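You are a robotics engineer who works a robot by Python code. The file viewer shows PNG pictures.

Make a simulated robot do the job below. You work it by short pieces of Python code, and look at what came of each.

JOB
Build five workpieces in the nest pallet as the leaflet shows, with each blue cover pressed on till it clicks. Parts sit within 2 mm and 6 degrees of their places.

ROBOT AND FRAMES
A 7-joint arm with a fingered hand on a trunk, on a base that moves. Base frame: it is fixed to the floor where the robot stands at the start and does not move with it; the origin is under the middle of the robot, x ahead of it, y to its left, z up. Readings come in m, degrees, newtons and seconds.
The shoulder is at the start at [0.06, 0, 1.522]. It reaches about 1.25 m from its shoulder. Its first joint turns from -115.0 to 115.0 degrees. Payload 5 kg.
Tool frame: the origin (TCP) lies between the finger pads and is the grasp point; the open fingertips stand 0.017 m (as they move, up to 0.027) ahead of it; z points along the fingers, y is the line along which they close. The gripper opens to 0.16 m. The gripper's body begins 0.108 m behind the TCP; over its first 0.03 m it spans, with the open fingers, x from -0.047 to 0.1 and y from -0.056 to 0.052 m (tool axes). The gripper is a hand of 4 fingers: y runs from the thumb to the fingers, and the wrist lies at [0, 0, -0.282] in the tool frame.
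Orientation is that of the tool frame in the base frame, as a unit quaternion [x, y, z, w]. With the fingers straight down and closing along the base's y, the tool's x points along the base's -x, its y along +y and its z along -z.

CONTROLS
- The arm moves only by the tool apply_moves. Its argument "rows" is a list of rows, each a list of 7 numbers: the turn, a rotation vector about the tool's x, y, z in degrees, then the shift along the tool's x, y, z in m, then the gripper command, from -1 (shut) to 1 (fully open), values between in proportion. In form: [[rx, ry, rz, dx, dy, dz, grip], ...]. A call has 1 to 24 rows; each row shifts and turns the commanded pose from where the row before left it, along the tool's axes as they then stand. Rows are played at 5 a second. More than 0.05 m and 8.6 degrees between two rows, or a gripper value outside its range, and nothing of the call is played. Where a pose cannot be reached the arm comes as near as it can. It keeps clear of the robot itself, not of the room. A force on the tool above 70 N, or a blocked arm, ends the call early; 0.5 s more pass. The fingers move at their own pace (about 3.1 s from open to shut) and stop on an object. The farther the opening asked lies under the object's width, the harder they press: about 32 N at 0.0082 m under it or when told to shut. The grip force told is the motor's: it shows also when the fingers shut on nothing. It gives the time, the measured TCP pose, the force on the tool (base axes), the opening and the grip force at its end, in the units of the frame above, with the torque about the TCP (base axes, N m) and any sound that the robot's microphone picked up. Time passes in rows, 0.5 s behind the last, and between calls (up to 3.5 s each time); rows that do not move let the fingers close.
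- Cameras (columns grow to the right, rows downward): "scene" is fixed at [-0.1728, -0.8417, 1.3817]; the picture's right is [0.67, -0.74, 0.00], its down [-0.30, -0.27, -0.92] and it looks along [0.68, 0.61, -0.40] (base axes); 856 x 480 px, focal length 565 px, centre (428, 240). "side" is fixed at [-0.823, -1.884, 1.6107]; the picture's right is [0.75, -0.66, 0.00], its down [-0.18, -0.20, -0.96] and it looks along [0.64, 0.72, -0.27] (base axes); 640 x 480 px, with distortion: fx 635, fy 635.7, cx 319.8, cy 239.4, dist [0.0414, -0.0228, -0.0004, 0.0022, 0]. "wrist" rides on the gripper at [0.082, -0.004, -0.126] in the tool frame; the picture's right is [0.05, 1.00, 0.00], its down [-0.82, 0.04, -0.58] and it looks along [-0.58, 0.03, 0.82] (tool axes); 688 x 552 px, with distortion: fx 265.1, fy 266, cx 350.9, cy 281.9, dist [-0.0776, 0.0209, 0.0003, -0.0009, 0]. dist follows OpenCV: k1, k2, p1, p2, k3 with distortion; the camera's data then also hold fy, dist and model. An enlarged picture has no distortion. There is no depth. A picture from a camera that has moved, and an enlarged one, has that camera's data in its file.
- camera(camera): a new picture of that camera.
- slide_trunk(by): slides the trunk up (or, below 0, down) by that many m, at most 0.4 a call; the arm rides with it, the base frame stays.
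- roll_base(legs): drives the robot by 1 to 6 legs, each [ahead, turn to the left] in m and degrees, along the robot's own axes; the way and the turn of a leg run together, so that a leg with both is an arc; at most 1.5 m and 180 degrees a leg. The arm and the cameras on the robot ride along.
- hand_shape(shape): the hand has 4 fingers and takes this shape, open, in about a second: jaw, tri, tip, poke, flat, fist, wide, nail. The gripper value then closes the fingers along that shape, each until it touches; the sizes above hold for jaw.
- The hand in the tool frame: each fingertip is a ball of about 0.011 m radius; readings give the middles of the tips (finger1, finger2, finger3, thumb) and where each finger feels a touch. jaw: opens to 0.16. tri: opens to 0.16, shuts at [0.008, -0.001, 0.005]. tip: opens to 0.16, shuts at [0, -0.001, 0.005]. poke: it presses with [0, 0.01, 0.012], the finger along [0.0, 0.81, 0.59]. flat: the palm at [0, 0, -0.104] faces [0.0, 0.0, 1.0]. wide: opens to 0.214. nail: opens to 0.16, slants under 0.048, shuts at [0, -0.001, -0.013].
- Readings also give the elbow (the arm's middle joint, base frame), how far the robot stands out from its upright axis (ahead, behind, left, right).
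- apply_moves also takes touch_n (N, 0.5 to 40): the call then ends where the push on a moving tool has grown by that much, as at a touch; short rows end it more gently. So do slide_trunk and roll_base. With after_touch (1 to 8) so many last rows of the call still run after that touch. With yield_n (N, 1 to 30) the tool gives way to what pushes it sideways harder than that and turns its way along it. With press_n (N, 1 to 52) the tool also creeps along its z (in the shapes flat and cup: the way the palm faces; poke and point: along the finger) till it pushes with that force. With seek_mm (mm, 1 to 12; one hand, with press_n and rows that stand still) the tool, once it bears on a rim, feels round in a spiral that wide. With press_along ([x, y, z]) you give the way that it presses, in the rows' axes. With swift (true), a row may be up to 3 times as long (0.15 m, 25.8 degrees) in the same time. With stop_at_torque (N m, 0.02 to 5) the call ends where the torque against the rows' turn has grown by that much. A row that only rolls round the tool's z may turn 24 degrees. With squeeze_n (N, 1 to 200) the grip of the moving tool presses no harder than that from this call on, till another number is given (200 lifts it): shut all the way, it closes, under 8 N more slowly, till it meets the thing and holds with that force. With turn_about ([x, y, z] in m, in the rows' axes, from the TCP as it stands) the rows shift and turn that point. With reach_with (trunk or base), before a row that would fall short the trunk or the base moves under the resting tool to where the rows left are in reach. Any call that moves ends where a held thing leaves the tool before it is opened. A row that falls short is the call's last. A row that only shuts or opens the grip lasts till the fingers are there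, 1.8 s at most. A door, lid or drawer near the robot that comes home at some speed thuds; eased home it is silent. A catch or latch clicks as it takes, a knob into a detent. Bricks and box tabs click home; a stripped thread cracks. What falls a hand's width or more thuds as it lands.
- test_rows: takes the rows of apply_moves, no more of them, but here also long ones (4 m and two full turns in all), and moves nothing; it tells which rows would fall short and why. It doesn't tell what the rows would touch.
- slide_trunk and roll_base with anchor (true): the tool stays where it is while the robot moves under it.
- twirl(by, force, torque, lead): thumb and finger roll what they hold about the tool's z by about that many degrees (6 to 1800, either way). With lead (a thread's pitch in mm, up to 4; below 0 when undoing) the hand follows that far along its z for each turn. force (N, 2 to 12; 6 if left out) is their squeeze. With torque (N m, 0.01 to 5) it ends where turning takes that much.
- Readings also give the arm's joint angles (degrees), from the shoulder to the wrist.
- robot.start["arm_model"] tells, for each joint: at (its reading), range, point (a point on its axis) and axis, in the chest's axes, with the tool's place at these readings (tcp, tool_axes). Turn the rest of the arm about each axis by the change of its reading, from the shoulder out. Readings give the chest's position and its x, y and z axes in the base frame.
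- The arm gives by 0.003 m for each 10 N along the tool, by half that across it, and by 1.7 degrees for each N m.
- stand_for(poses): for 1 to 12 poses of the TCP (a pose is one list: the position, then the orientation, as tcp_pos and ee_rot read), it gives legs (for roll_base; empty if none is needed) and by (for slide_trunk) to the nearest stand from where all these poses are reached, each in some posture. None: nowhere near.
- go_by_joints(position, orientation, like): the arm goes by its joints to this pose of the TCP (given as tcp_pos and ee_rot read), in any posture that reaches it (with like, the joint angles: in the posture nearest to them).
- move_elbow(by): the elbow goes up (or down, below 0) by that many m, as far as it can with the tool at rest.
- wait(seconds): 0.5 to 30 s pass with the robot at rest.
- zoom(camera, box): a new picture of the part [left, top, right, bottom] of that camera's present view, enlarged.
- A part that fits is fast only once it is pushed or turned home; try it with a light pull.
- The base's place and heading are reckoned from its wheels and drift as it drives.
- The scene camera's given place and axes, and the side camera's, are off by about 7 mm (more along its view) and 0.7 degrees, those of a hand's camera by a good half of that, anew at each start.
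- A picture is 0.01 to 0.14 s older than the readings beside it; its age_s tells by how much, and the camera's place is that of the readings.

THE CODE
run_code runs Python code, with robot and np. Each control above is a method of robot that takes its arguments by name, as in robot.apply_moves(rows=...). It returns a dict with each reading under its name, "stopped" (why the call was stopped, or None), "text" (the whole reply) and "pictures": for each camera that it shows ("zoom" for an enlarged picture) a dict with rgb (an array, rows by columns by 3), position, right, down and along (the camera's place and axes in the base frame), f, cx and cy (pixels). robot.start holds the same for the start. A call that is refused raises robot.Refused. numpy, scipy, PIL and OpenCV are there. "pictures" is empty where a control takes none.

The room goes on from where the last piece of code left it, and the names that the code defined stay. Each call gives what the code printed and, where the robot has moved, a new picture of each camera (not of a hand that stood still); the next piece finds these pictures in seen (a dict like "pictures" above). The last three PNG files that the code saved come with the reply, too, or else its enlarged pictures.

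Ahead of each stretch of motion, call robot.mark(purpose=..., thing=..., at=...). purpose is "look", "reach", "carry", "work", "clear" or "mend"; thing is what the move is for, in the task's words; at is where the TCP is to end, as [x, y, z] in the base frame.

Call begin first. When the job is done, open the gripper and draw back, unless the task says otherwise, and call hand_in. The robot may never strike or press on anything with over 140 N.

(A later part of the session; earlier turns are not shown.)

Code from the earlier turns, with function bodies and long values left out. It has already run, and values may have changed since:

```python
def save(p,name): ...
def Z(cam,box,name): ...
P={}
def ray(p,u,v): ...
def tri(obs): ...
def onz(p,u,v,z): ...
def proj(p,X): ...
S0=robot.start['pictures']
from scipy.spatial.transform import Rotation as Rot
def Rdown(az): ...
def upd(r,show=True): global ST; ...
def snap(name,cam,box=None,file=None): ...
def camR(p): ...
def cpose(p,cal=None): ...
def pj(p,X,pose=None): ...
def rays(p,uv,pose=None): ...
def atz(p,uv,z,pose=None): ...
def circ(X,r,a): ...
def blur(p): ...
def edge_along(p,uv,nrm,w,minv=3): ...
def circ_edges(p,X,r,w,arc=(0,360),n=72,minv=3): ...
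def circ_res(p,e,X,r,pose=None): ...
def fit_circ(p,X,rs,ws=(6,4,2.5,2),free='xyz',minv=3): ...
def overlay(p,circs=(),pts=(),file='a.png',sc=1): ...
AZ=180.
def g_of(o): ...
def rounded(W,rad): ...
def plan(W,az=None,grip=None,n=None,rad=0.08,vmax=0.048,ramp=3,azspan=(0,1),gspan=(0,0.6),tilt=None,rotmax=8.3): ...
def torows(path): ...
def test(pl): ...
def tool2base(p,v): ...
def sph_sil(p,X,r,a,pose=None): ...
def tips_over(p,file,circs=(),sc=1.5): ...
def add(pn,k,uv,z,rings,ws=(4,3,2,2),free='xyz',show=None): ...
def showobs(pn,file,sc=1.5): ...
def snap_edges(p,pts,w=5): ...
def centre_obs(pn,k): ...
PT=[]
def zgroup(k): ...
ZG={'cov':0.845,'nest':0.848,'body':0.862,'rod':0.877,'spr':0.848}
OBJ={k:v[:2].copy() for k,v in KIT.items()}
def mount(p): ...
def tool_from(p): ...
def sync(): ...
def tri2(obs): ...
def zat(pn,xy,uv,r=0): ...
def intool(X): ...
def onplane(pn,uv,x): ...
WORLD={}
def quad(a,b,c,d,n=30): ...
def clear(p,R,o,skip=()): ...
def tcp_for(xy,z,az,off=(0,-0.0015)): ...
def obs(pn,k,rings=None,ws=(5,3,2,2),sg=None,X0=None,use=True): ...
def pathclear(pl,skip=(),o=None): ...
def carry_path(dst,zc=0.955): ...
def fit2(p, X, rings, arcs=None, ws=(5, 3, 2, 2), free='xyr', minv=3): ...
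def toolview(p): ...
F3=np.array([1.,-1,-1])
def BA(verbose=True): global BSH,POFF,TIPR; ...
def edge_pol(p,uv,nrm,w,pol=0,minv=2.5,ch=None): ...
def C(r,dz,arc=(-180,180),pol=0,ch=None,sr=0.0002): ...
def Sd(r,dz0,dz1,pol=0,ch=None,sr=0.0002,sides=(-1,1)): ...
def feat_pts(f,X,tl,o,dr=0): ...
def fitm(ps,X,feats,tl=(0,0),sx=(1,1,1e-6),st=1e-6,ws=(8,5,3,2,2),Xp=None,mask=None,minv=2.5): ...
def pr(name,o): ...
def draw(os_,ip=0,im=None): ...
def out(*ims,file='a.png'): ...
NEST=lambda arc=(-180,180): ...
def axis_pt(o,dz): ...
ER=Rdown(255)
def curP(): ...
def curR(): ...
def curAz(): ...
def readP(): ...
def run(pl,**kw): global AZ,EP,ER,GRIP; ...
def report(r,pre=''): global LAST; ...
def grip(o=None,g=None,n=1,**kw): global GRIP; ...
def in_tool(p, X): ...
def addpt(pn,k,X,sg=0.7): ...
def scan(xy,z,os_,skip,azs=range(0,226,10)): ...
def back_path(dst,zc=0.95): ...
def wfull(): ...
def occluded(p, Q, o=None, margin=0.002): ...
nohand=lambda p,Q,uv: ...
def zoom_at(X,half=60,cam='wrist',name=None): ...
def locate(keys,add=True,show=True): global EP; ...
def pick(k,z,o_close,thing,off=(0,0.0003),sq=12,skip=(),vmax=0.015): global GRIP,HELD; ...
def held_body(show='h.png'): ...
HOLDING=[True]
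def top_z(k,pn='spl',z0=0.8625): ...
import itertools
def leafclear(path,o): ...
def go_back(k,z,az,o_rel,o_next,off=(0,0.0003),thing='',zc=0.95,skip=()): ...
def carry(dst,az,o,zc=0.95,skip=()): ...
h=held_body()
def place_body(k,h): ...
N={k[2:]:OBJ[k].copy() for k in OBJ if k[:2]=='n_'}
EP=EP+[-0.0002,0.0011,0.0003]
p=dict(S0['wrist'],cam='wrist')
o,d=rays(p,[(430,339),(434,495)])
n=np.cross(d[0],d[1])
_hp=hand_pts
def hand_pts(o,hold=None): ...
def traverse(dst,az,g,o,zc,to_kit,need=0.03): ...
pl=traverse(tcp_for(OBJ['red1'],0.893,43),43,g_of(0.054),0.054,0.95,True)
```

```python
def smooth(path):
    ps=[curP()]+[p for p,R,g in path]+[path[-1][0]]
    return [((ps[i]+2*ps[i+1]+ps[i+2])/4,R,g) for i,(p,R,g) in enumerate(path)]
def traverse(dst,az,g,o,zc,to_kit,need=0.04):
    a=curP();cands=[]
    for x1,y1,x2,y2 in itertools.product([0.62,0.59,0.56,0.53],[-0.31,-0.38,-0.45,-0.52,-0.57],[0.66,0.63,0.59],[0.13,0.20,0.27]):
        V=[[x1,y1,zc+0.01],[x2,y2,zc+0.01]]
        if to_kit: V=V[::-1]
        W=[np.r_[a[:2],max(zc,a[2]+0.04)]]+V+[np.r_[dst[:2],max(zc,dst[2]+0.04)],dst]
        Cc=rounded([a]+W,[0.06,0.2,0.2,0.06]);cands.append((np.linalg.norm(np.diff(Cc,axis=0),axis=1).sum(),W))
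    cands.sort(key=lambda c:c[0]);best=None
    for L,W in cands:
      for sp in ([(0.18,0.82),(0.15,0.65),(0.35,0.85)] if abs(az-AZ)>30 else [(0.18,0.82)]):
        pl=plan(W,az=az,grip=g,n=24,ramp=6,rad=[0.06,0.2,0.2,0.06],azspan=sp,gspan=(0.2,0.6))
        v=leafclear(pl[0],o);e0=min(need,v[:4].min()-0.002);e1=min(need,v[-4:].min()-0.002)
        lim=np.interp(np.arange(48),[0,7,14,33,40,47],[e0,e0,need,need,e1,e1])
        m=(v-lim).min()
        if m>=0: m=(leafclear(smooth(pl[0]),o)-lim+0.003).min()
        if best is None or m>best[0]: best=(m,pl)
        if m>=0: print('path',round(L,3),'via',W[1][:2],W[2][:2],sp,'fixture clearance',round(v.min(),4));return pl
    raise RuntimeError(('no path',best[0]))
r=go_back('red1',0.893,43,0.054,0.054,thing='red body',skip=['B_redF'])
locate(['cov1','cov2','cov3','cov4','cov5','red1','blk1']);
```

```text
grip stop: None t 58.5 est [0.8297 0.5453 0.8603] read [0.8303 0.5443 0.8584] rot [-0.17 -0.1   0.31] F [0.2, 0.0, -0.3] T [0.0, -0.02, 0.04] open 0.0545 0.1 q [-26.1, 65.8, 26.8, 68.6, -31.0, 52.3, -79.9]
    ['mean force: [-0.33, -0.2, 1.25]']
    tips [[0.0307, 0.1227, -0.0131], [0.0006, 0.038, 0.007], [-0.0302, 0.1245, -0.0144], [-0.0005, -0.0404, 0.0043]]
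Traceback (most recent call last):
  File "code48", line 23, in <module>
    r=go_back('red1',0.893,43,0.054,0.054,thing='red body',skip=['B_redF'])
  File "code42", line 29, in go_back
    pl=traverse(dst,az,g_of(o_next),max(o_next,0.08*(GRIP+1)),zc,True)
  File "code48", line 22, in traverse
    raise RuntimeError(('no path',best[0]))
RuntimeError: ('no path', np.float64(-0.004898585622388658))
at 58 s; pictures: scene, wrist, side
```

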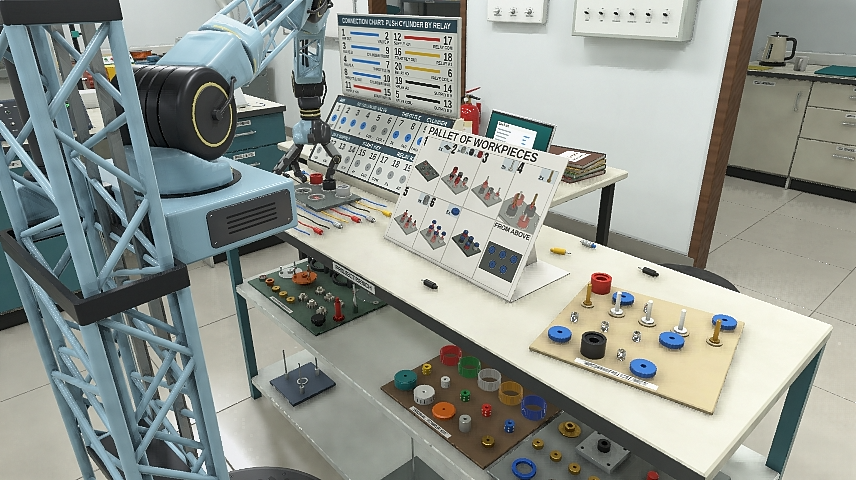

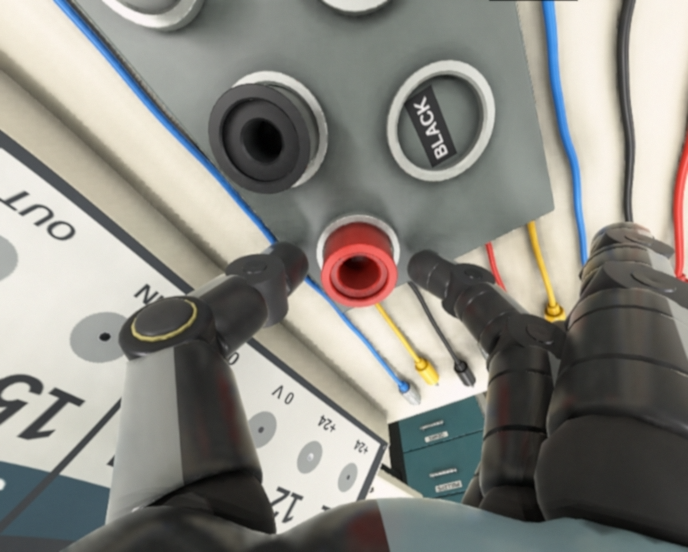

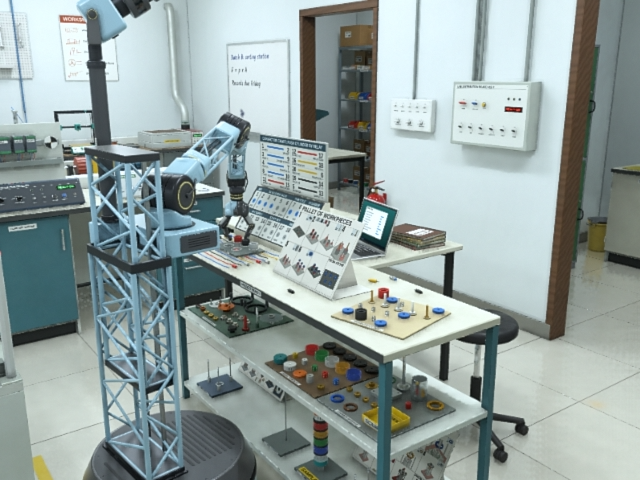

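```python
def traverse(dst,az,g,o,zc,to_kit,need=0.04):
    a=curP();cands=[];kit=dst if to_kit else a;off=np.array([0,-0.025 if kit[1]>-0.5 and kit[0]>0.7 else 0,0])
    for x1,y1,x2,y2 in itertools.product([0.62,0.59,0.56,0.53,0.50],[-0.31,-0.38,-0.45,-0.52],[0.66,0.63,0.59,0.55],[0.13,0.22]):
        V=[[x1,y1,zc+0.01],[x2,y2,zc+0.01]]
        if to_kit: V=V[::-1]
        W=[np.r_[a[:2],max(zc,a[2]+0.04)]+off*(not to_kit)*0.4]+V+[np.r_[dst[:2],max(zc,dst[2]+0.04)]+off*to_kit,dst]
        Cc=rounded([a]+W,[0.06,0.2,0.2,0.06]);cands.append((np.linalg.norm(np.diff(Cc,axis=0),axis=1).sum(),W))
    cands.sort(key=lambda c:c[0]);best=None
    for L,W in cands:
      for sp in ([(0.18,0.82),(0.15,0.65),(0.35,0.85)] if abs(az-AZ)>30 else [(0.18,0.82)]):
        pl=plan(W,az=az,grip=g,n=24,ramp=6,rad=[0.06,0.2,0.2,0.06],azspan=sp,gspan=(0.2,0.6))
        v=leafclear(pl[0],o);e0=min(need,v[:4].min()-0.002);e1=min(need,v[-4:].min()-0.002)
        lim=np.interp(np.arange(48),[0,8,15,32,39,47],[e0,e0,need,need,e1,e1])
        m=(v-lim).min()
        if m>=0: m=(leafclear(smooth(pl[0]),o)-lim+0.003).min()
        if best is None or m>best[0]: best=(m,v)
        if m>=0: print('path',round(L,3),'via',W[1][:2],W[2][:2],sp,'fixture clearance',round(v.min(),4));return pl
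    raise RuntimeError(('no path',best[0],np.round(best[1]*1000)))
EP[2]=0.859
r=go_back('red1',0.893,43,None,0.054,thing='red body',skip=['B_redF'])
locate(['cov1','cov2','cov3','cov4','cov5','red1','blk1']);
```

```text
path 1.38 via [0.55, 0.13] [0.53, -0.45] (0.15, 0.65) fixture clearance 0.0247
clearance (np.float64(9.4), 'ring_redF')
24 rows swift e [ 0.6 -1.  -1.5] stop: None t 63.9 est [ 0.7915 -0.4244  0.8915] read [ 0.7915 -0.4245  0.8915] rot [-0.09  0.13  0.02] F [0.0, -0.5, 0.1] T [-0.02, 0.0, 0.01] open 0.0545 0.0 q [18.2, 53.6, -25.4, 90.8, 30.7, 42.7, -10.5]
   cov2 d [-0.8  -1.18] dr [-0.] [(45, 45)]
   cov3 d [-0.69 -1.28] dr [0.04] [(45, 45)]
   cov4 d [-0.6 -1.1] dr [0.16] [(45, 45)]
   red1 d [-0.44 -0.9 ] dr [0.21 0.31 0.2 ] [(45, 50), (30, 30), (35, 35)]
   blk1 d [-0.75 -1.08] dr [0.12 0.33 0.11] [(49, 50), (0, 30), (22, 35)]
locate: est [ 0.7915 -0.4244  0.8915] -> [ 0.7919 -0.4236  0.8923] res [-0.    0.02 -0.06 -0.06 -0.1  -0.07  0.05  0.05  0.1   0.03]
at 64 s; pictures: scene, wrist, side, loc.png
```

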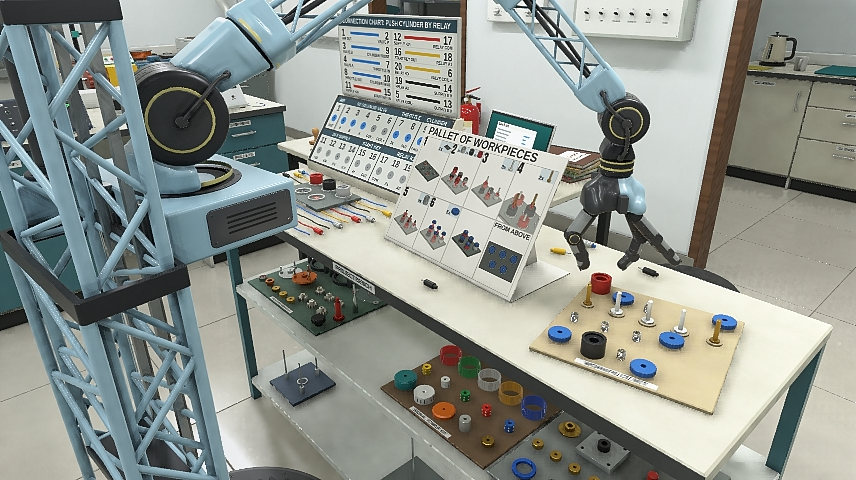

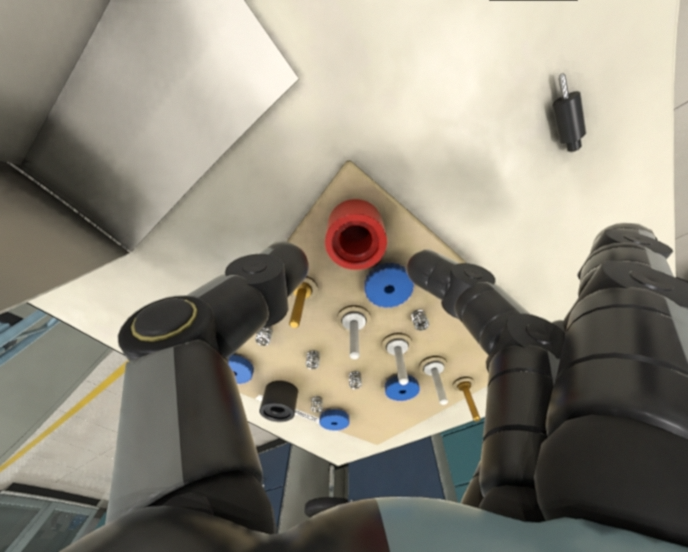

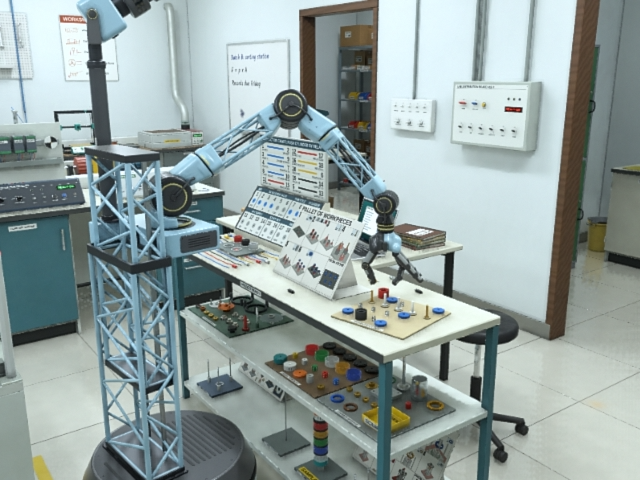

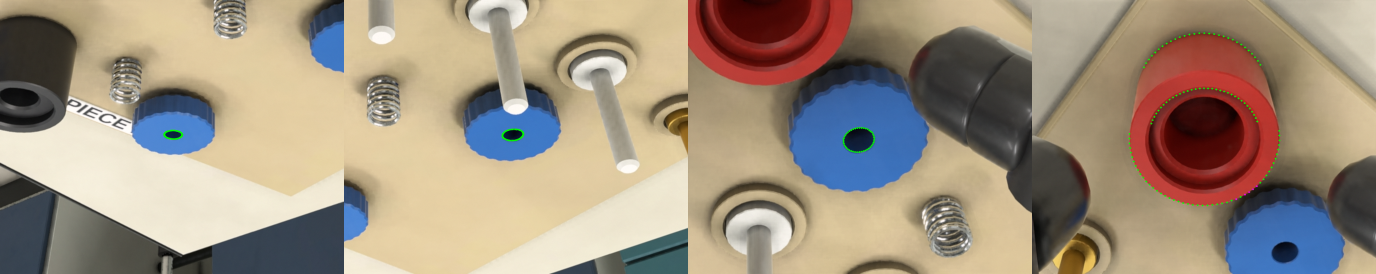

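```python
for k in ['br1','w1','w2','w3','br2']: zoom_at(np.r_[OBJ[k],0.852],58,name='v43_'+k)
for k in ['sp1','sp2','sp3','sp4','sp5']: zoom_at(np.r_[OBJ[k],0.837],55,name='v43_'+k)
r=pick('red1',0.8555,0.030,'red body',off=(0.0005,0.0003))
locate(['cov2','cov3','cov4','cov5','blk1'],show=False)
HZ=ZG['body']-EP[2];print('top above tcp',HZ);h=held_body()
scan(N['redN'],0.860,(0.054,0.034),['ring_redN'],range(40,291,10))
```

```text
clearance (np.float64(17.9), 'cov4')
6 rows e [-1.1  0.2  1.1] stop: None t 66.5 est [ 0.7903 -0.4238  0.8557] read [ 0.7894 -0.4236  0.8566] rot [0.08 0.08 0.01] F [0.5, 0.3, -0.5] T [-0.02, 0.03, 0.0] open 0.0354 12.6 q [19.3, 56.2, -23.8, 90.6, 31.7, 40.0, -11.2]
    ['mean force: [-0.15, 0.04, -0.18]', 'touch: [-, [0.0003, 0.0204, 0.006], -, [-0.0001, -0.02, 0.004]]']
    tips [[0.0298, 0.1081, -0.0018], [0.0, 0.0277, 0.0054], [-0.0299, 0.1107, -0.0026], [-0.0006, -0.0295, 0.0037]]
   cov2 d [-3.35 -3.23] dr [0.] [(45, 45)]
   cov3 d [-1.85 -2.69] dr [-0.05] [(22, 45)]
   cov4 d [-0.78 -1.46] dr [0.18] [(45, 45)]
   blk1 d [-3.51 -2.96] dr [-0.01  0.26 -0.1 ] [(13, 50), (12, 30), (25, 35)]
locate: est [ 0.7903 -0.4238  0.8557] -> [ 0.79   -0.4228  0.8557] res [-0.17 -0.15 -0.02  0.43  0.03  0.12  0.19 -0.65]
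top above tcp 0.0018170318462427115
held X [ 0.12 -0.74  2.21] tilt [0.6 0.1] dr [ 0.22  0.19 -0.05  0.01] sd [0.21 0.04 0.32] [0.2 0.3] [(31, 36), (30, 32), (90, 90), (32, 35)]
ring_redN 40:2 50:0 60:0 70:3 80:6 90:5 100:1 110:0 120:-7 130:-12 140:0 150:-7 160:-9 170:2 180:7 190:9 200:13 210:8 220:3 230:2 240:2 250:5 260:10 270:6 280:3 290:1
at 66 s; pictures: scene, wrist, side, h.png
```

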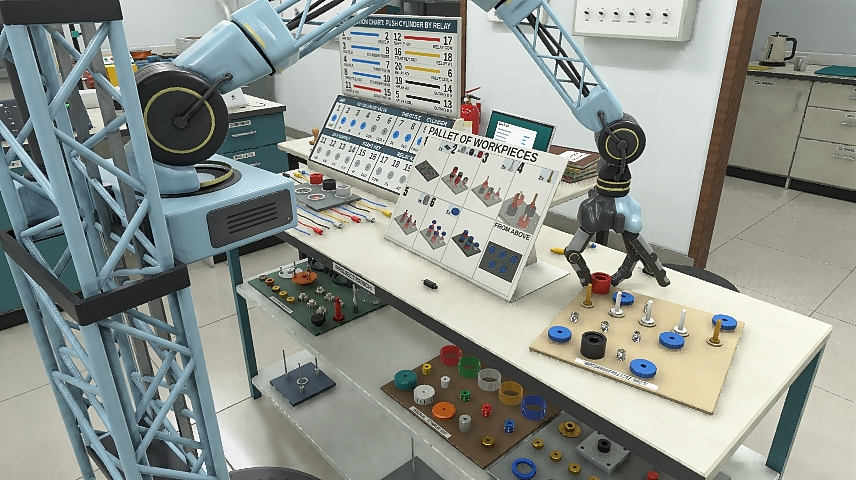

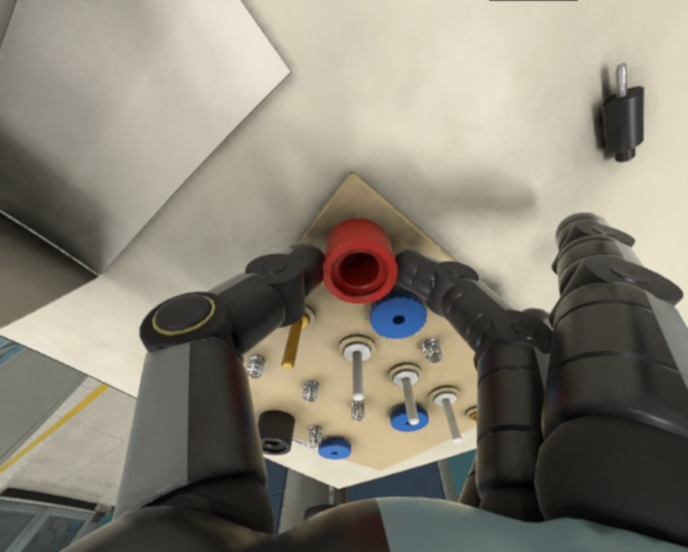

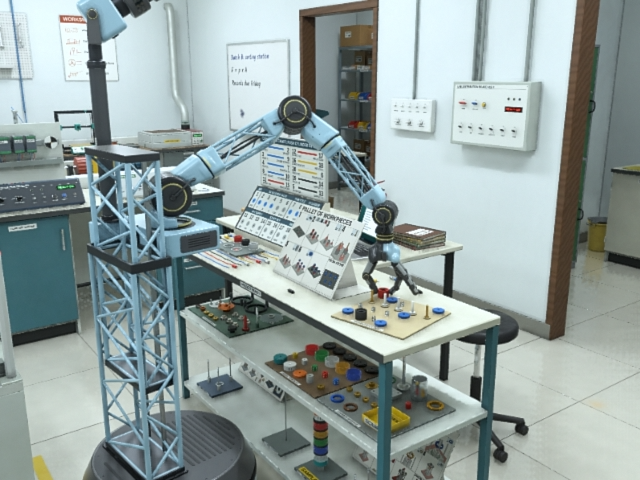

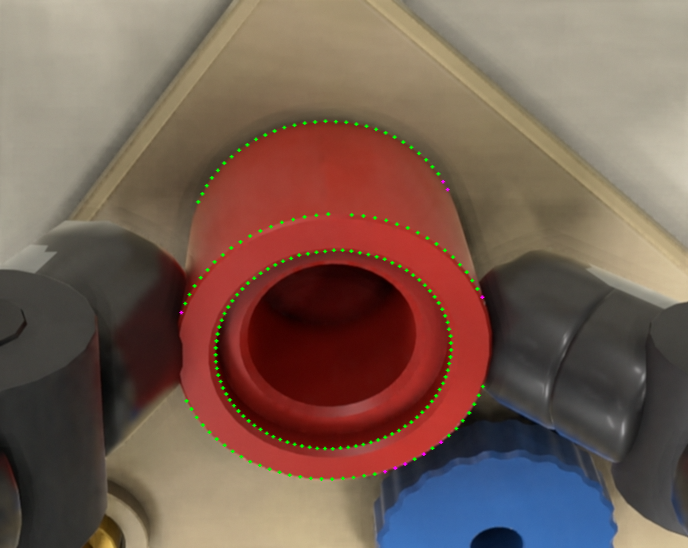

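```python
HOLDING[0]=True
for k in N: WORLD['ring_'+k]=(N[k],0.025,0.8395)
for k in ['sil','blkF','redF']: WORLD['B_'+k]=(N[k],0.02,0.8625)
scan(N['redN'],0.860,(0.054,0.036),['ring_redN'],range(170,291,5))
best=max(range(180,271,5),key=lambda a:min(clear(np.r_[N['redN'],0.86],Rdown(a),o,['ring_redN'])[0] for o in (0.054,0.036))-0.03*(a-180));print(best)
r=carry(tcp_for(N['redN'],0.876,best),best,0.036)
locate(['n_blkN','n_redN'],add=False)
h=held_body();print('bottom',axis_pt(h,-0.028)*F3*1000)
```

```text
ring_redN 170:3 175:7 180:5 185:5 190:5 195:5 200:5 205:6 210:8 215:5 220:3 225:2 230:2 235:2 240:2 245:3 250:5 255:7 260:9 265:10 270:7 275:5 280:3 285:2 290:2
265
path 1.315 via [0.53, -0.52] [0.59, 0.22] (0.35, 0.85) fixture clearance 0.0244
clearance (np.float64(15.8), 'ring_redN')
24 rows swift e [-0.6 -3.   1.7] stop: None t 71.7 est [0.7465 0.4388 0.8777] read [0.7465 0.4387 0.8777] rot [ 0.13 -0.07 -0.25] F [0.7, 0.9, 0.0] T [-0.02, 0.01, -0.01] open 0.0349 12.4 q [-21.6, 52.2, 23.6, 95.7, -30.7, 38.5, -113.7]
    ['touch: [-, [-0.0005, 0.0199, 0.0061], -, [-0.0003, -0.0206, 0.004]]']
    tips [[0.0299, 0.0956, 0.0034], [0.0, 0.0277, 0.0054], [-0.0301, 0.094, 0.004], [-0.0004, -0.0299, 0.0039]]
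   n_blkN d [ 0.84 -0.44] dr [0.22 0.17] [(76, 90), (90, 90)]
   n_redN d [ 0.82 -0.47] dr [ 0.3  -0.01] [(48, 90), (42, 90)]
locate: est [0.7465 0.4388 0.8777] -> [0.7466 0.4393 0.8776] res [ 0.01  0.03 -0.01 -0.05]
held X [ 0.13 -0.76  2.13] tilt [1.1 1.1] dr [ 0.22  0.33 -0.03 -0.3 ] sd [0.21 0.04 0.32] [0.2 0.3] [(34, 36), (28, 32), (75, 90), (29, 35)]
bottom [-0.4068  0.206  25.8599]
at 72 s; pictures: scene, wrist, side, loc.png, h.png
```

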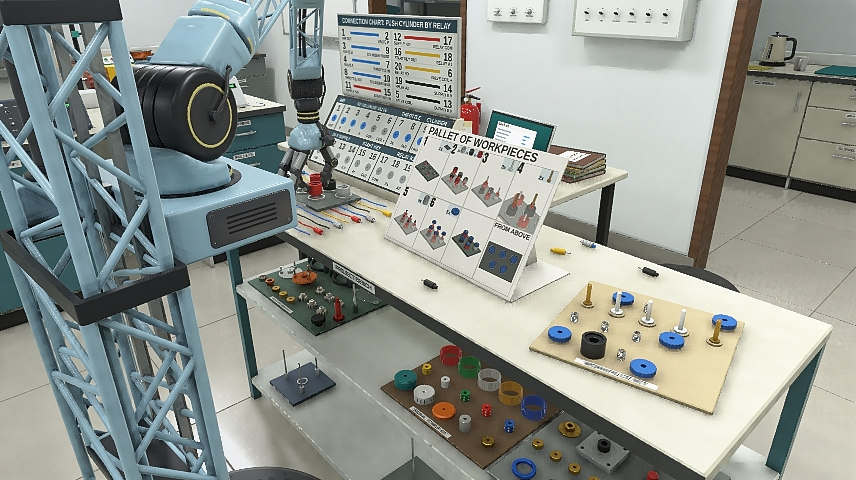

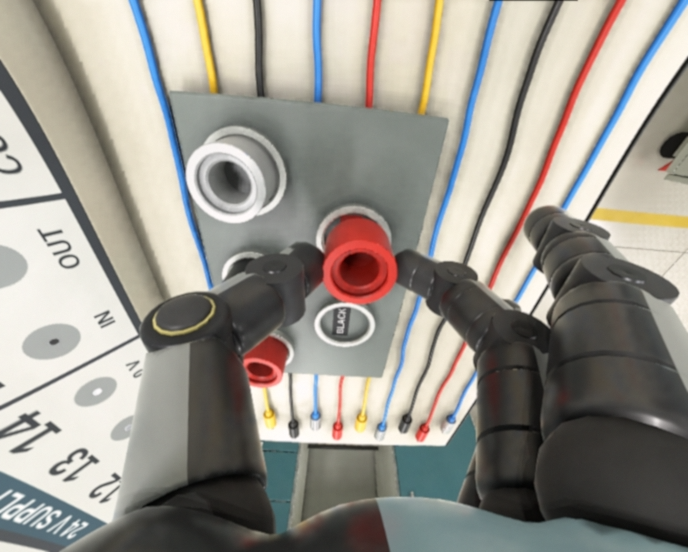

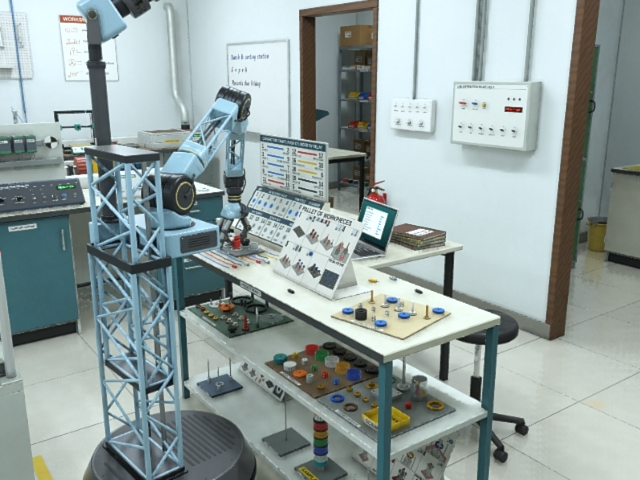

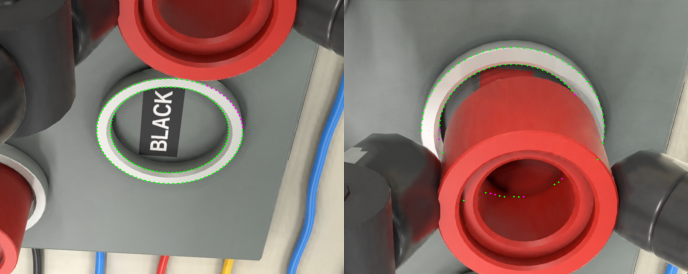

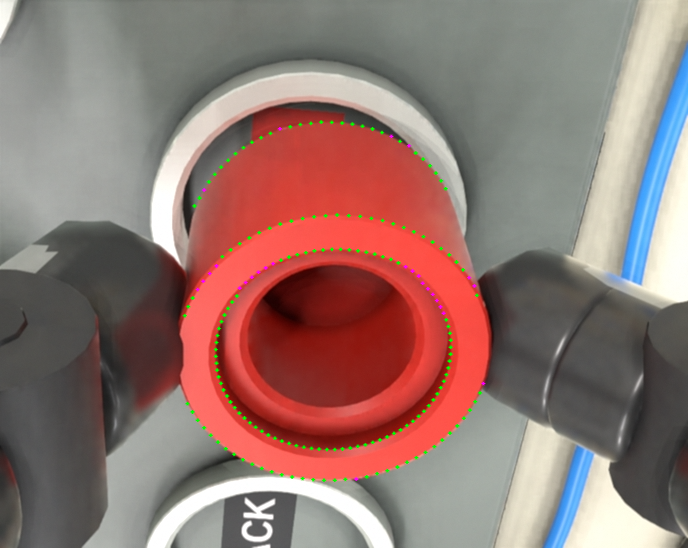

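```python
def place_body(k,h):
    hb=axis_pt(h,-0.028)*F3
    t=np.r_[N[k],0.8342]-ER.apply(hb);print('lateral fix',(t-EP)[:2]*1000)
    pl=plan([t+[0,0,0.011],t-[0,0,0.0005]],vmax=0.004,rad=0.003,ramp=2)
    r=run(pl,touch_n=10);print('bottom z',EP[2]-hb[2])
    WORLD['B_'+k]=(N[k],0.02,0.8625)
    snap('pl','wrist',[272,170,452,330]);snap('spl','scene',[280,150,400,230]);o=top_z(k,z0=0.8635);out(P['pl']['rgb'],draw(o))
place_body('redN',h)
scan(OBJ['blk1'],0.856,(0.054,0.036),['blk1'],range(40,221,5))
scan(N['blkN'],0.860,(0.054,0.036),['ring_blkN'],range(170,291,5))
```

```text
lateral fix [2.2383 1.8345]
7 rows e [ 0.7 -0.7  3.9] stop: stopped in row 7: the force on the tool changed by as much as was asked; the commanded pose now lies on the row's line, as far along as the tool got t 73.8 est [0.7488 0.4412 0.8635] read [0.7495 0.4405 0.8635] rot [ 0.23 -0.1  -0.09] F [-0.8, -2.9, 3.8] T [0.04, -0.01, 0.01] open 0.0357 12.0 q [-22.0, 53.7, 23.2, 94.9, -31.2, 37.8, -113.4]
    ['touch: [-, [0.0003, 0.02, 0.0059], -, [0.0001, -0.0204, 0.0038]]', "stopped in row 7: the force on the tool changed by as much as was asked; the commanded pose now lies on the row's line, as far along as the tool got"]
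bottom z 0.8376048819938207
redN X [748.71 441.54 865.11] tilt [-0.3  2.7] dr [ 0.05 -0.16  0.07] sd [0.21 0.26 0.15] [0.5 0.5] [(15, 40), (52, 90), (15, 28)]
blk1 40:-2 45:-4 50:-4 55:-2 60:4 65:10 70:6 75:0 80:-4 85:-4 90:-2 95:4 100:11 105:6 110:-1 115:-4 120:-4 125:-2 130:4 135:12 140:5 145:-1 150:-4 155:-4 160:-2 165:1 170:0 175:0 180:0 185:-2 190:-4 195:-5 200:-7 205:-7 210:-5 215:-4 220:-2
ring_blkN 170:1 175:0 180:1 185:2 190:4 195:6 200:8 205:11 210:8 215:5 220:4 225:2 230:2 235:2 240:2 245:3 250:4 255:7 260:9 265:10 270:7 275:5 280:3 285:2 290:2
at 74 s; pictures: scene, wrist, side, a.png
```

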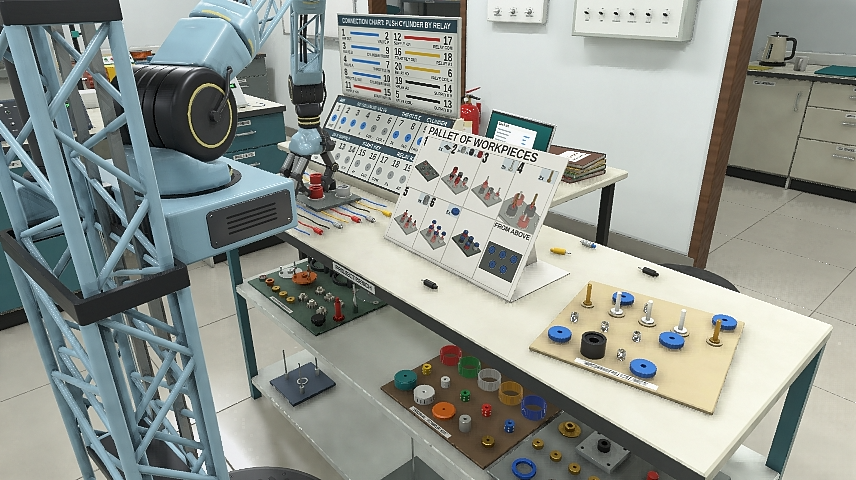

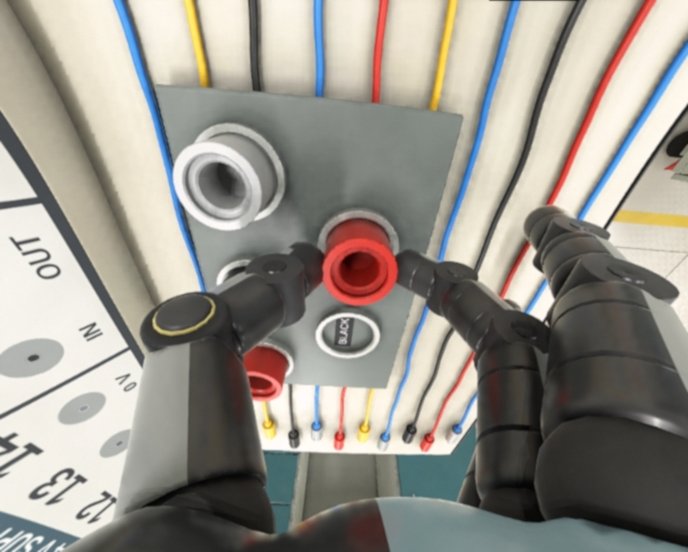

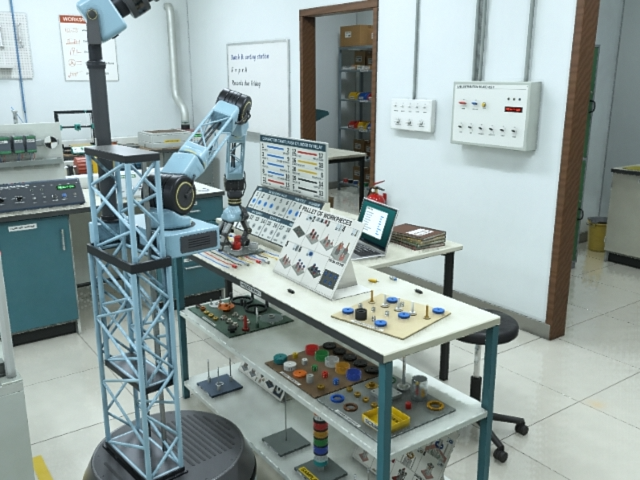

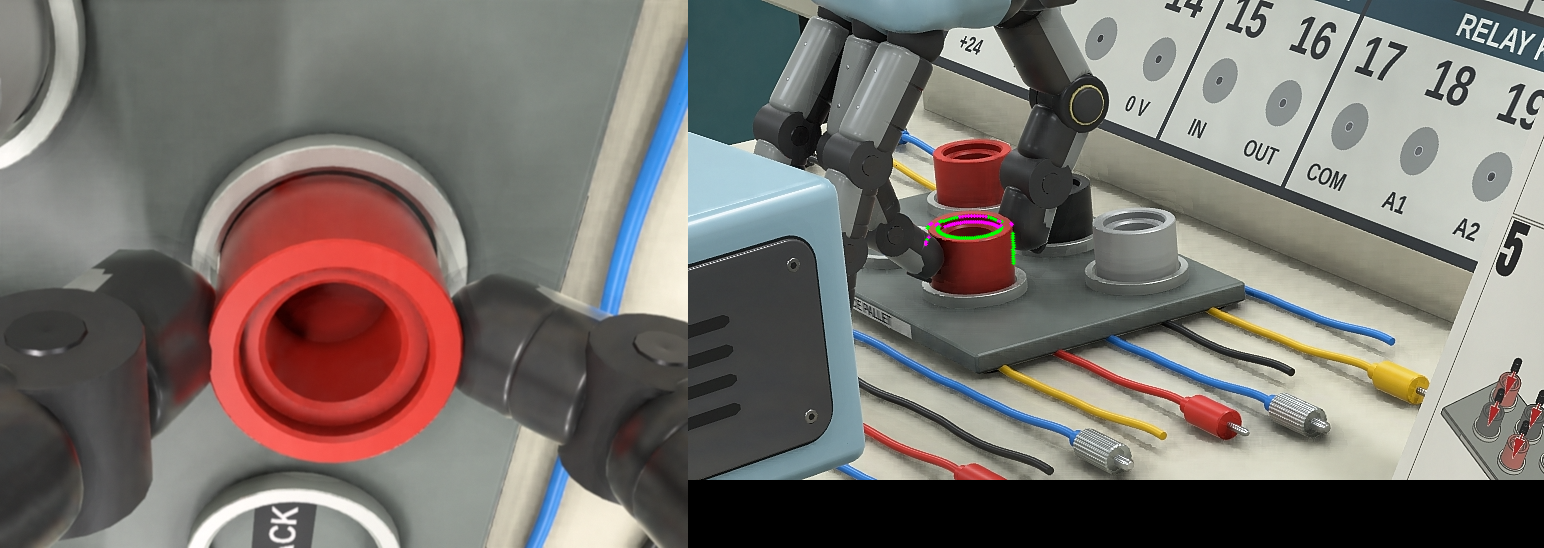

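```python
print(EP);locate(['n_blkN','n_redN'],add=False)
h=held_body();print('top',EP+ER.apply(h['X']*F3),'bottom',EP+ER.apply(axis_pt(h,-0.028)*F3),N['redN'])
```

```text
[0.7488 0.4412 0.8635]
   n_blkN d [ 1.04 -0.88] dr [0.21 0.15] [(70, 90), (90, 90)]
   n_redN d [ 0.93 -0.76] dr [0.31 0.02] [(41, 90), (40, 90)]
locate: est [0.7488 0.4412 0.8635] -> [0.749  0.4415 0.8634] res [ 0.06  0.01 -0.07 -0.02]
held X [ 1.01 -0.61  2.95] tilt [1.3 2.2] dr [ 0.48  0.72  0.3  -0.07] sd [0.21 0.05 0.33] [0.2 0.4] [(12, 36), (22, 32), (50, 90), (31, 35)]
top [0.7484 0.4405 0.8664] bottom [0.7491 0.4416 0.8384] [0.7486 0.4416]
at 74 s; pictures: loc.png, h.png
```

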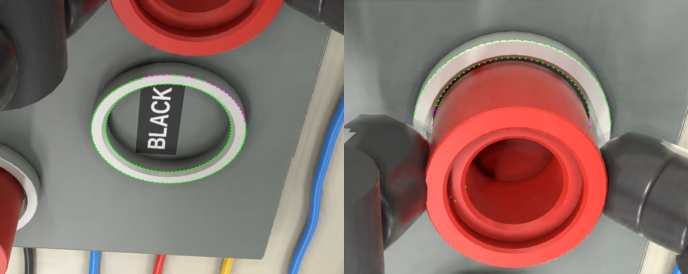

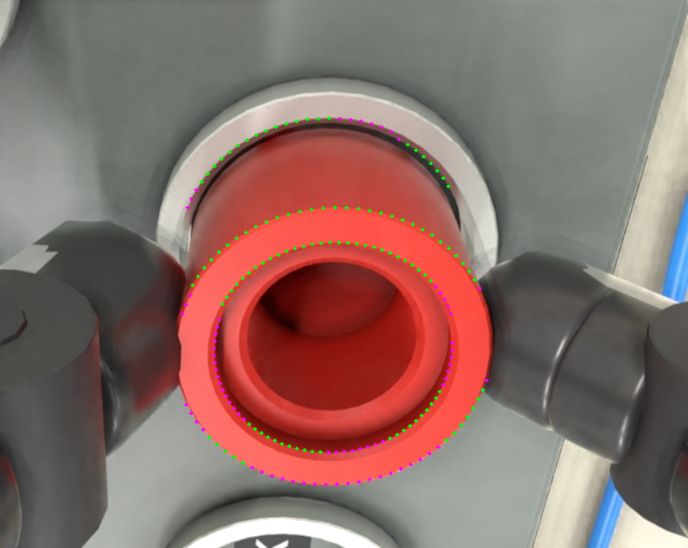

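```python
q=toolview(P['hb'])
for t0 in (0.03,0.07,0.1):
    h=fitm(q,[0.0007,-0.0007,0.0025],[C(0.0202,0,[(-180,-105),(105,180)]),C(0.0201,-0.0278,(-65,65),1,(1,-0.3,-0.3)),C(0.0198,0,(-70,70))],tl=(0.015,t0),sx=(1,1,0.0006),st=0.1,ws=(8,5,3,2));pr('held',h)
print('top',EP+ER.apply(h['X']*F3),'bottom',EP+ER.apply(axis_pt(h,-0.028)*F3),N['redN'])
robot.mark(purpose='carry',thing='red body',at=[0.7487,0.4402,0.86])
t=EP+[-0.0003,-0.0013,0]
pl=plan([t,t-[0,0,0.0035]],n=4,rad=0.0005,ramp=0.5)
r=run(pl,touch_n=5)
snap('pl','wrist',[272,170,452,330]);snap('spl','scene',[280,150,400,230]);o=top_z('redN',z0=0.8635);out(P['pl']['rgb'],draw(o))
```

```text
held X [ 0.56 -0.64  2.89] tilt [0.6 3.5] dr [-0.05  0.04  0.16] sd [0.28 0.06 0.44] [0.2 0.4] [(36, 36), (31, 32), (34, 35)]
held X [ 0.56 -0.64  2.9 ] tilt [0.6 3.5] dr [-0.05  0.04  0.16] sd [0.28 0.06 0.44] [0.2 0.4] [(36, 36), (31, 32), (34, 35)]
held X [ 0.56 -0.64  2.9 ] tilt [0.6 3.5] dr [-0.05  0.05  0.15] sd [0.28 0.06 0.44] [0.2 0.4] [(36, 36), (31, 32), (34, 35)]
top [0.7484 0.441  0.8663] bottom [0.7488 0.4427 0.8384] [0.7486 0.4416]
4 rows e [0.4 0.3 3.6] stop: stopped in row 4: the force on the tool changed by as much as was asked; the commanded pose now lies on the row's line, as far along as the tool got t 75.2 est [0.7487 0.4402 0.8635] read [0.7492 0.4405 0.8635] rot [ 0.3  -0.12 -0.04] F [0.7, -1.5, 2.5] T [0.0, -0.04, 0.01] open 0.0354 11.9 q [-22.1, 53.6, 23.1, 95.0, -31.3, 37.7, -113.2]
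    ['touch: [-, [0.0, 0.0203, 0.0068], -, [-0.0002, -0.0199, 0.0041]]', "stopped in row 4: the force on the tool changed by as much as was asked; the commanded pose now lies on the row's line, as far along as the tool got"]
redN X [748.7  441.55 864.61] tilt [-1.4  3.1] dr [ 0.07 -0.21  0.07] sd [0.22 0.26 0.15] [0.5 0.6] [(10, 40), (61, 90), (14, 28)]
at 75 s; pictures: scene, wrist, side, a.png
```

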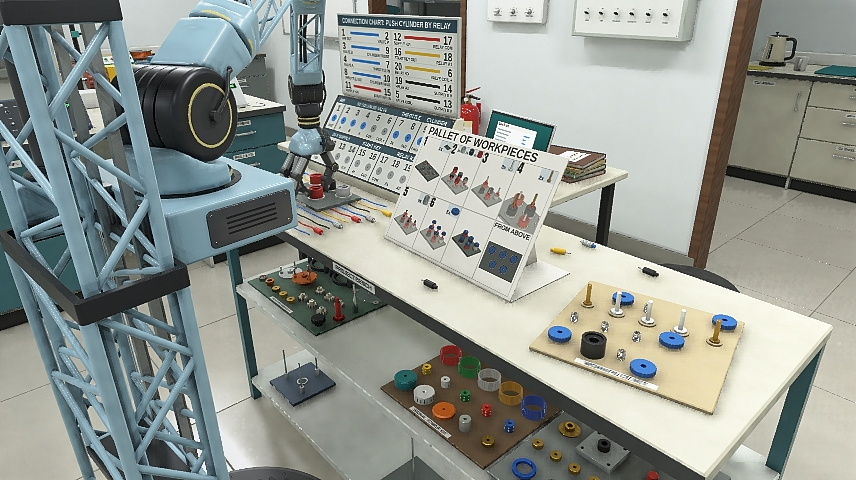

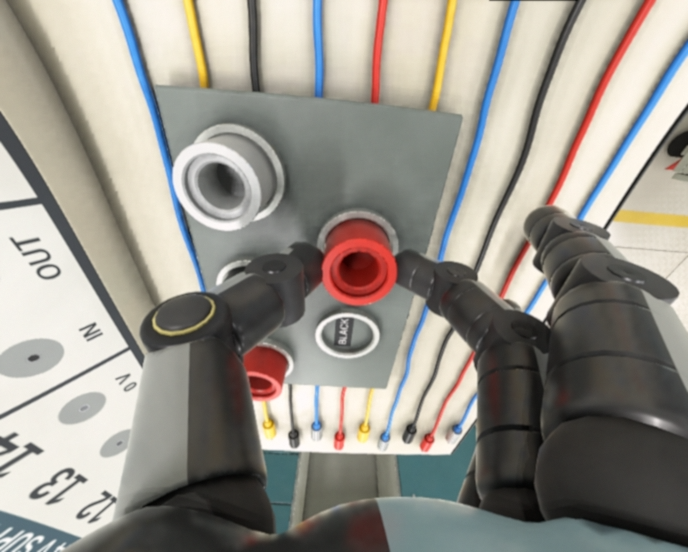

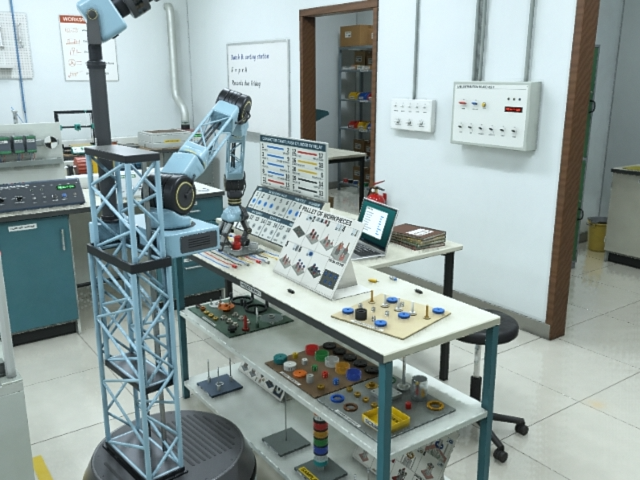

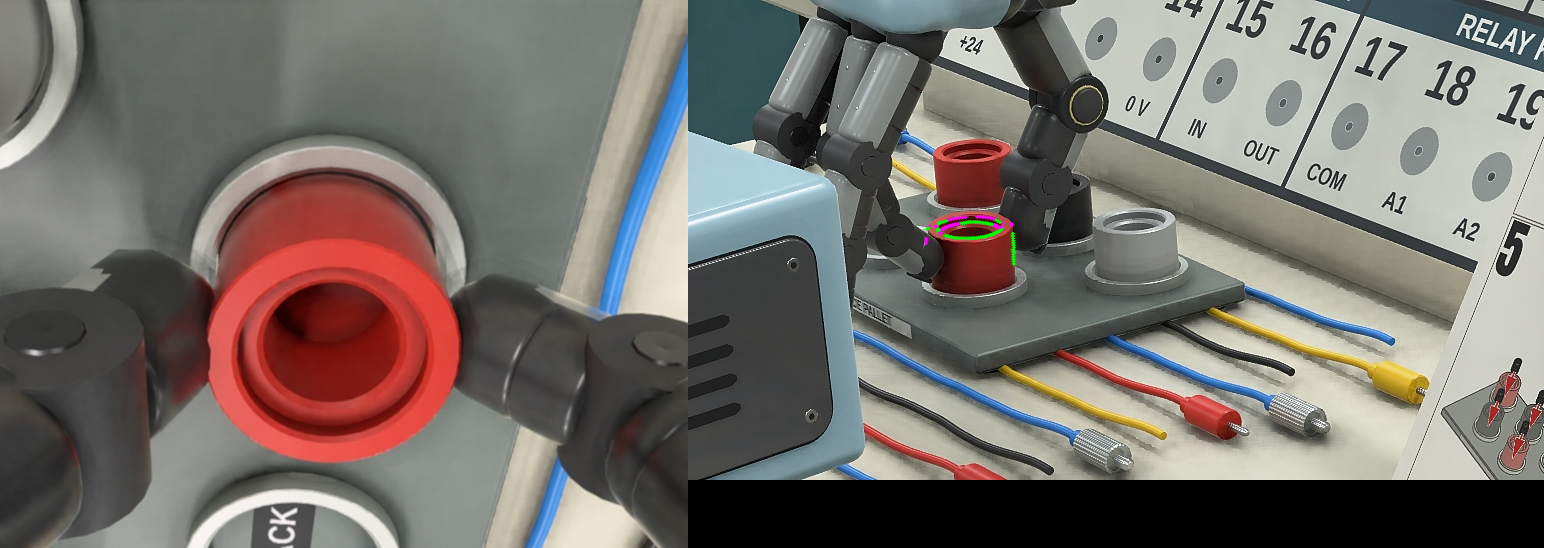

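```python
REDF=[C(0.0202,0,[(-180,-105),(105,180)]),C(0.0201,-0.0278,(-65,65),1,(1,-0.3,-0.3)),C(0.0198,0,(-70,70))]
def look_red():
    locate(['n_blkN','n_redN'],add=False,show=False);snap('hb','wrist',[292,190,432,320])
    h=fitm(toolview(P['hb']),[0.0006,-0.0007,0.0028],REDF,tl=(0.01,0.06),sx=(1,1,0.0006),st=0.1,ws=(8,5,3,2));pr('held',h);out(draw(h),file='h.png')
    print('top',EP+ER.apply(h['X']*F3),'bottom',EP+ER.apply(axis_pt(h,-0.028)*F3),N['redN']);return h
h=look_red()
r=run(plan([EP+[0,-0.0014,0.0003]],n=1))
h=look_red()
```

```text
n_blkN d [ 1.09 -0.63] dr [0.23 0.17] [(70, 90), (90, 90)]
   n_redN d [ 0.96 -0.53] dr [0.36 0.06] [(42, 90), (40, 90)]
locate: est [0.7487 0.4402 0.8635] -> [0.7487 0.4412 0.8635] res [ 0.08  0.02 -0.08 -0.05]
held X [ 0.67 -0.39  2.94] tilt [0.5 3.6] dr [-0.05  0.02  0.03] sd [0.28 0.06 0.44] [0.2 0.4] [(36, 36), (30, 32), (29, 35)]
top [0.7483 0.4406 0.8664] bottom [0.7487 0.4424 0.8385] [0.7486 0.4416]
1 rows e [-0.  -0.7 -0.8] stop: None t 75.7 est [0.7487 0.4398 0.8637] read [0.7487 0.4391 0.863 ] rot [ 0.14 -0.09 -0.15] F [0.5, -0.8, 2.3] T [0.04, 0.02, -0.02] open 0.0354 11.8 q [-21.9, 53.6, 23.1, 95.1, -31.3, 37.6, -113.3]
    ['touch: [-, [0.0007, 0.0201, 0.0052], -, [-0.0011, -0.0204, 0.0047]]']
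   n_blkN d [-0.9  -1.23] dr [0.21 0.14] [(79, 90), (90, 90)]
   n_redN d [-0.87 -1.58] dr [-0.1   0.05] [(27, 90), (13, 90)]
locate: est [0.7487 0.4398 0.8637] -> [0.7488 0.4397 0.8636] res [-0.  0.]
held X [ 0.64 -0.47  2.72] tilt [0.3 6.1] dr [-0.15 -0.01  0.16] sd [0.29 0.05 0.44] [0.2 0.4] [(36, 36), (23, 32), (35, 35)]
top [0.7483 0.4391 0.8663] bottom [0.7487 0.442  0.8385] [0.7486 0.4416]
at 76 s; pictures: scene, wrist, side, h.png
```

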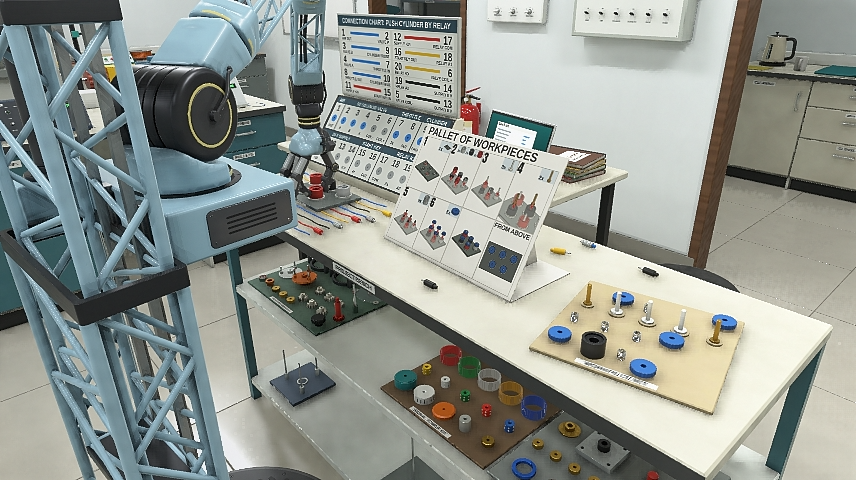

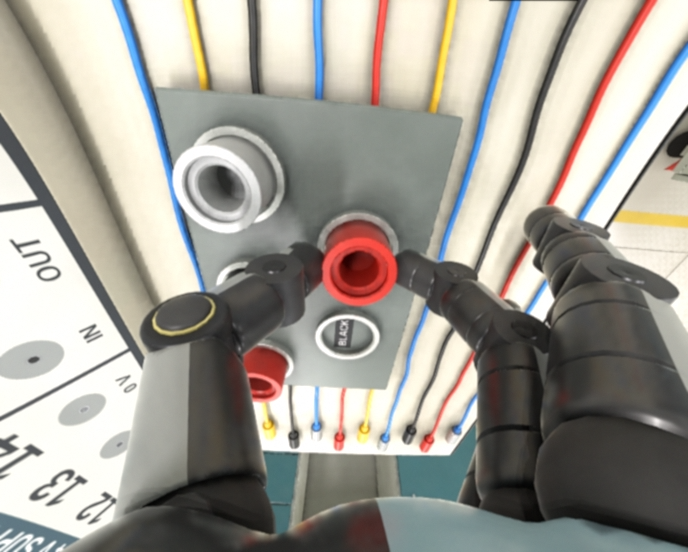

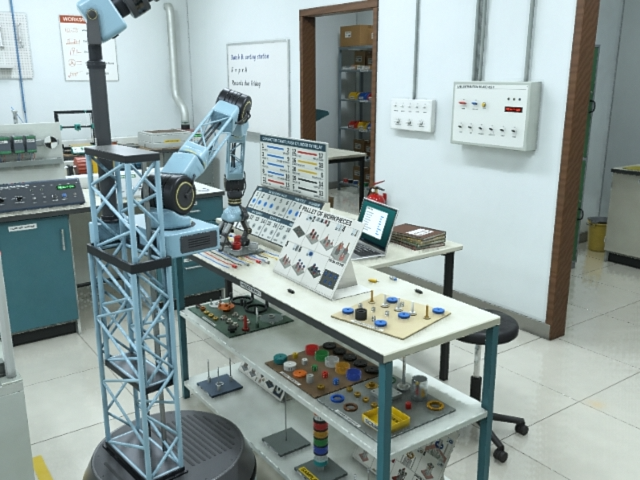

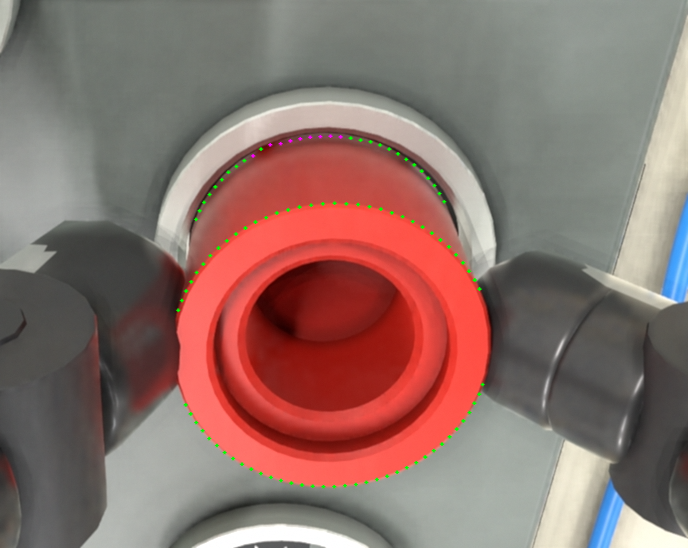

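```python
robot.mark(purpose='mend',thing='red body',at=[0.7487,0.442,0.865])
hb=axis_pt(h,-0.028)*F3
tl=[0,6.0,0];Rn=Rdown(AZ)*Rot.from_rotvec(np.radians(tl))
t=np.r_[N['redN']+[0,-0.0002],0.8405]-Rn.apply(hb);print(t,Rn.apply(Rot.from_rotvec(np.r_[h['tl'],0]).apply([0,0,1])*F3))
r=run(plan([EP+[0,0.0003,0.0015],t],n=3,tilt=tl,rad=0.001,ramp=0.5))
h=look_red();print('axis',ER.apply(Rot.from_rotvec(np.r_[h['tl'],0]).apply([0,0,1])*F3))
```

```text
[0.749  0.4416 0.8657] [-0.0053 -0.002   1.    ]
3 rows e [-0.7 -0.7 -1.6] stop: None t 76.8 est [0.7489 0.4416 0.8656] read [0.7483 0.4409 0.8642] rot [ 0.04 -0.09 -0.11] F [0.1, -0.3, 0.1] T [0.02, -0.02, 0.04] open 0.0354 12.1 q [-25.4, 54.8, 21.4, 91.2, -31.6, 44.8, -111.9]
    ['touch: [-, [0.0005, 0.02, 0.0062], -, [-0.0004, -0.0199, 0.0045]]']
   n_blkN d [-0.47 -0.84] dr [0.14 0.09] [(78, 90), (90, 90)]
   n_redN d [-0.52 -0.61] dr [0.13 0.58] [(39, 90), (27, 90)]
locate: est [0.7489 0.4416 0.8656] -> [0.7488 0.4414 0.8654] res [0.   0.01]
held X [ 0.39 -0.45  2.78] tilt [0.6 2.3] dr [-0.13 -0.08  0.12] sd [0.28 0.05 0.43] [0.2 0.4] [(36, 36), (30, 32), (32, 35)]
top [0.7484 0.4413 0.8682] bottom [0.7485 0.4394 0.8402] [0.7486 0.4416]
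axis [-0.0039  0.0658  0.9978]
at 77 s; pictures: scene, wrist, side, h.png
```

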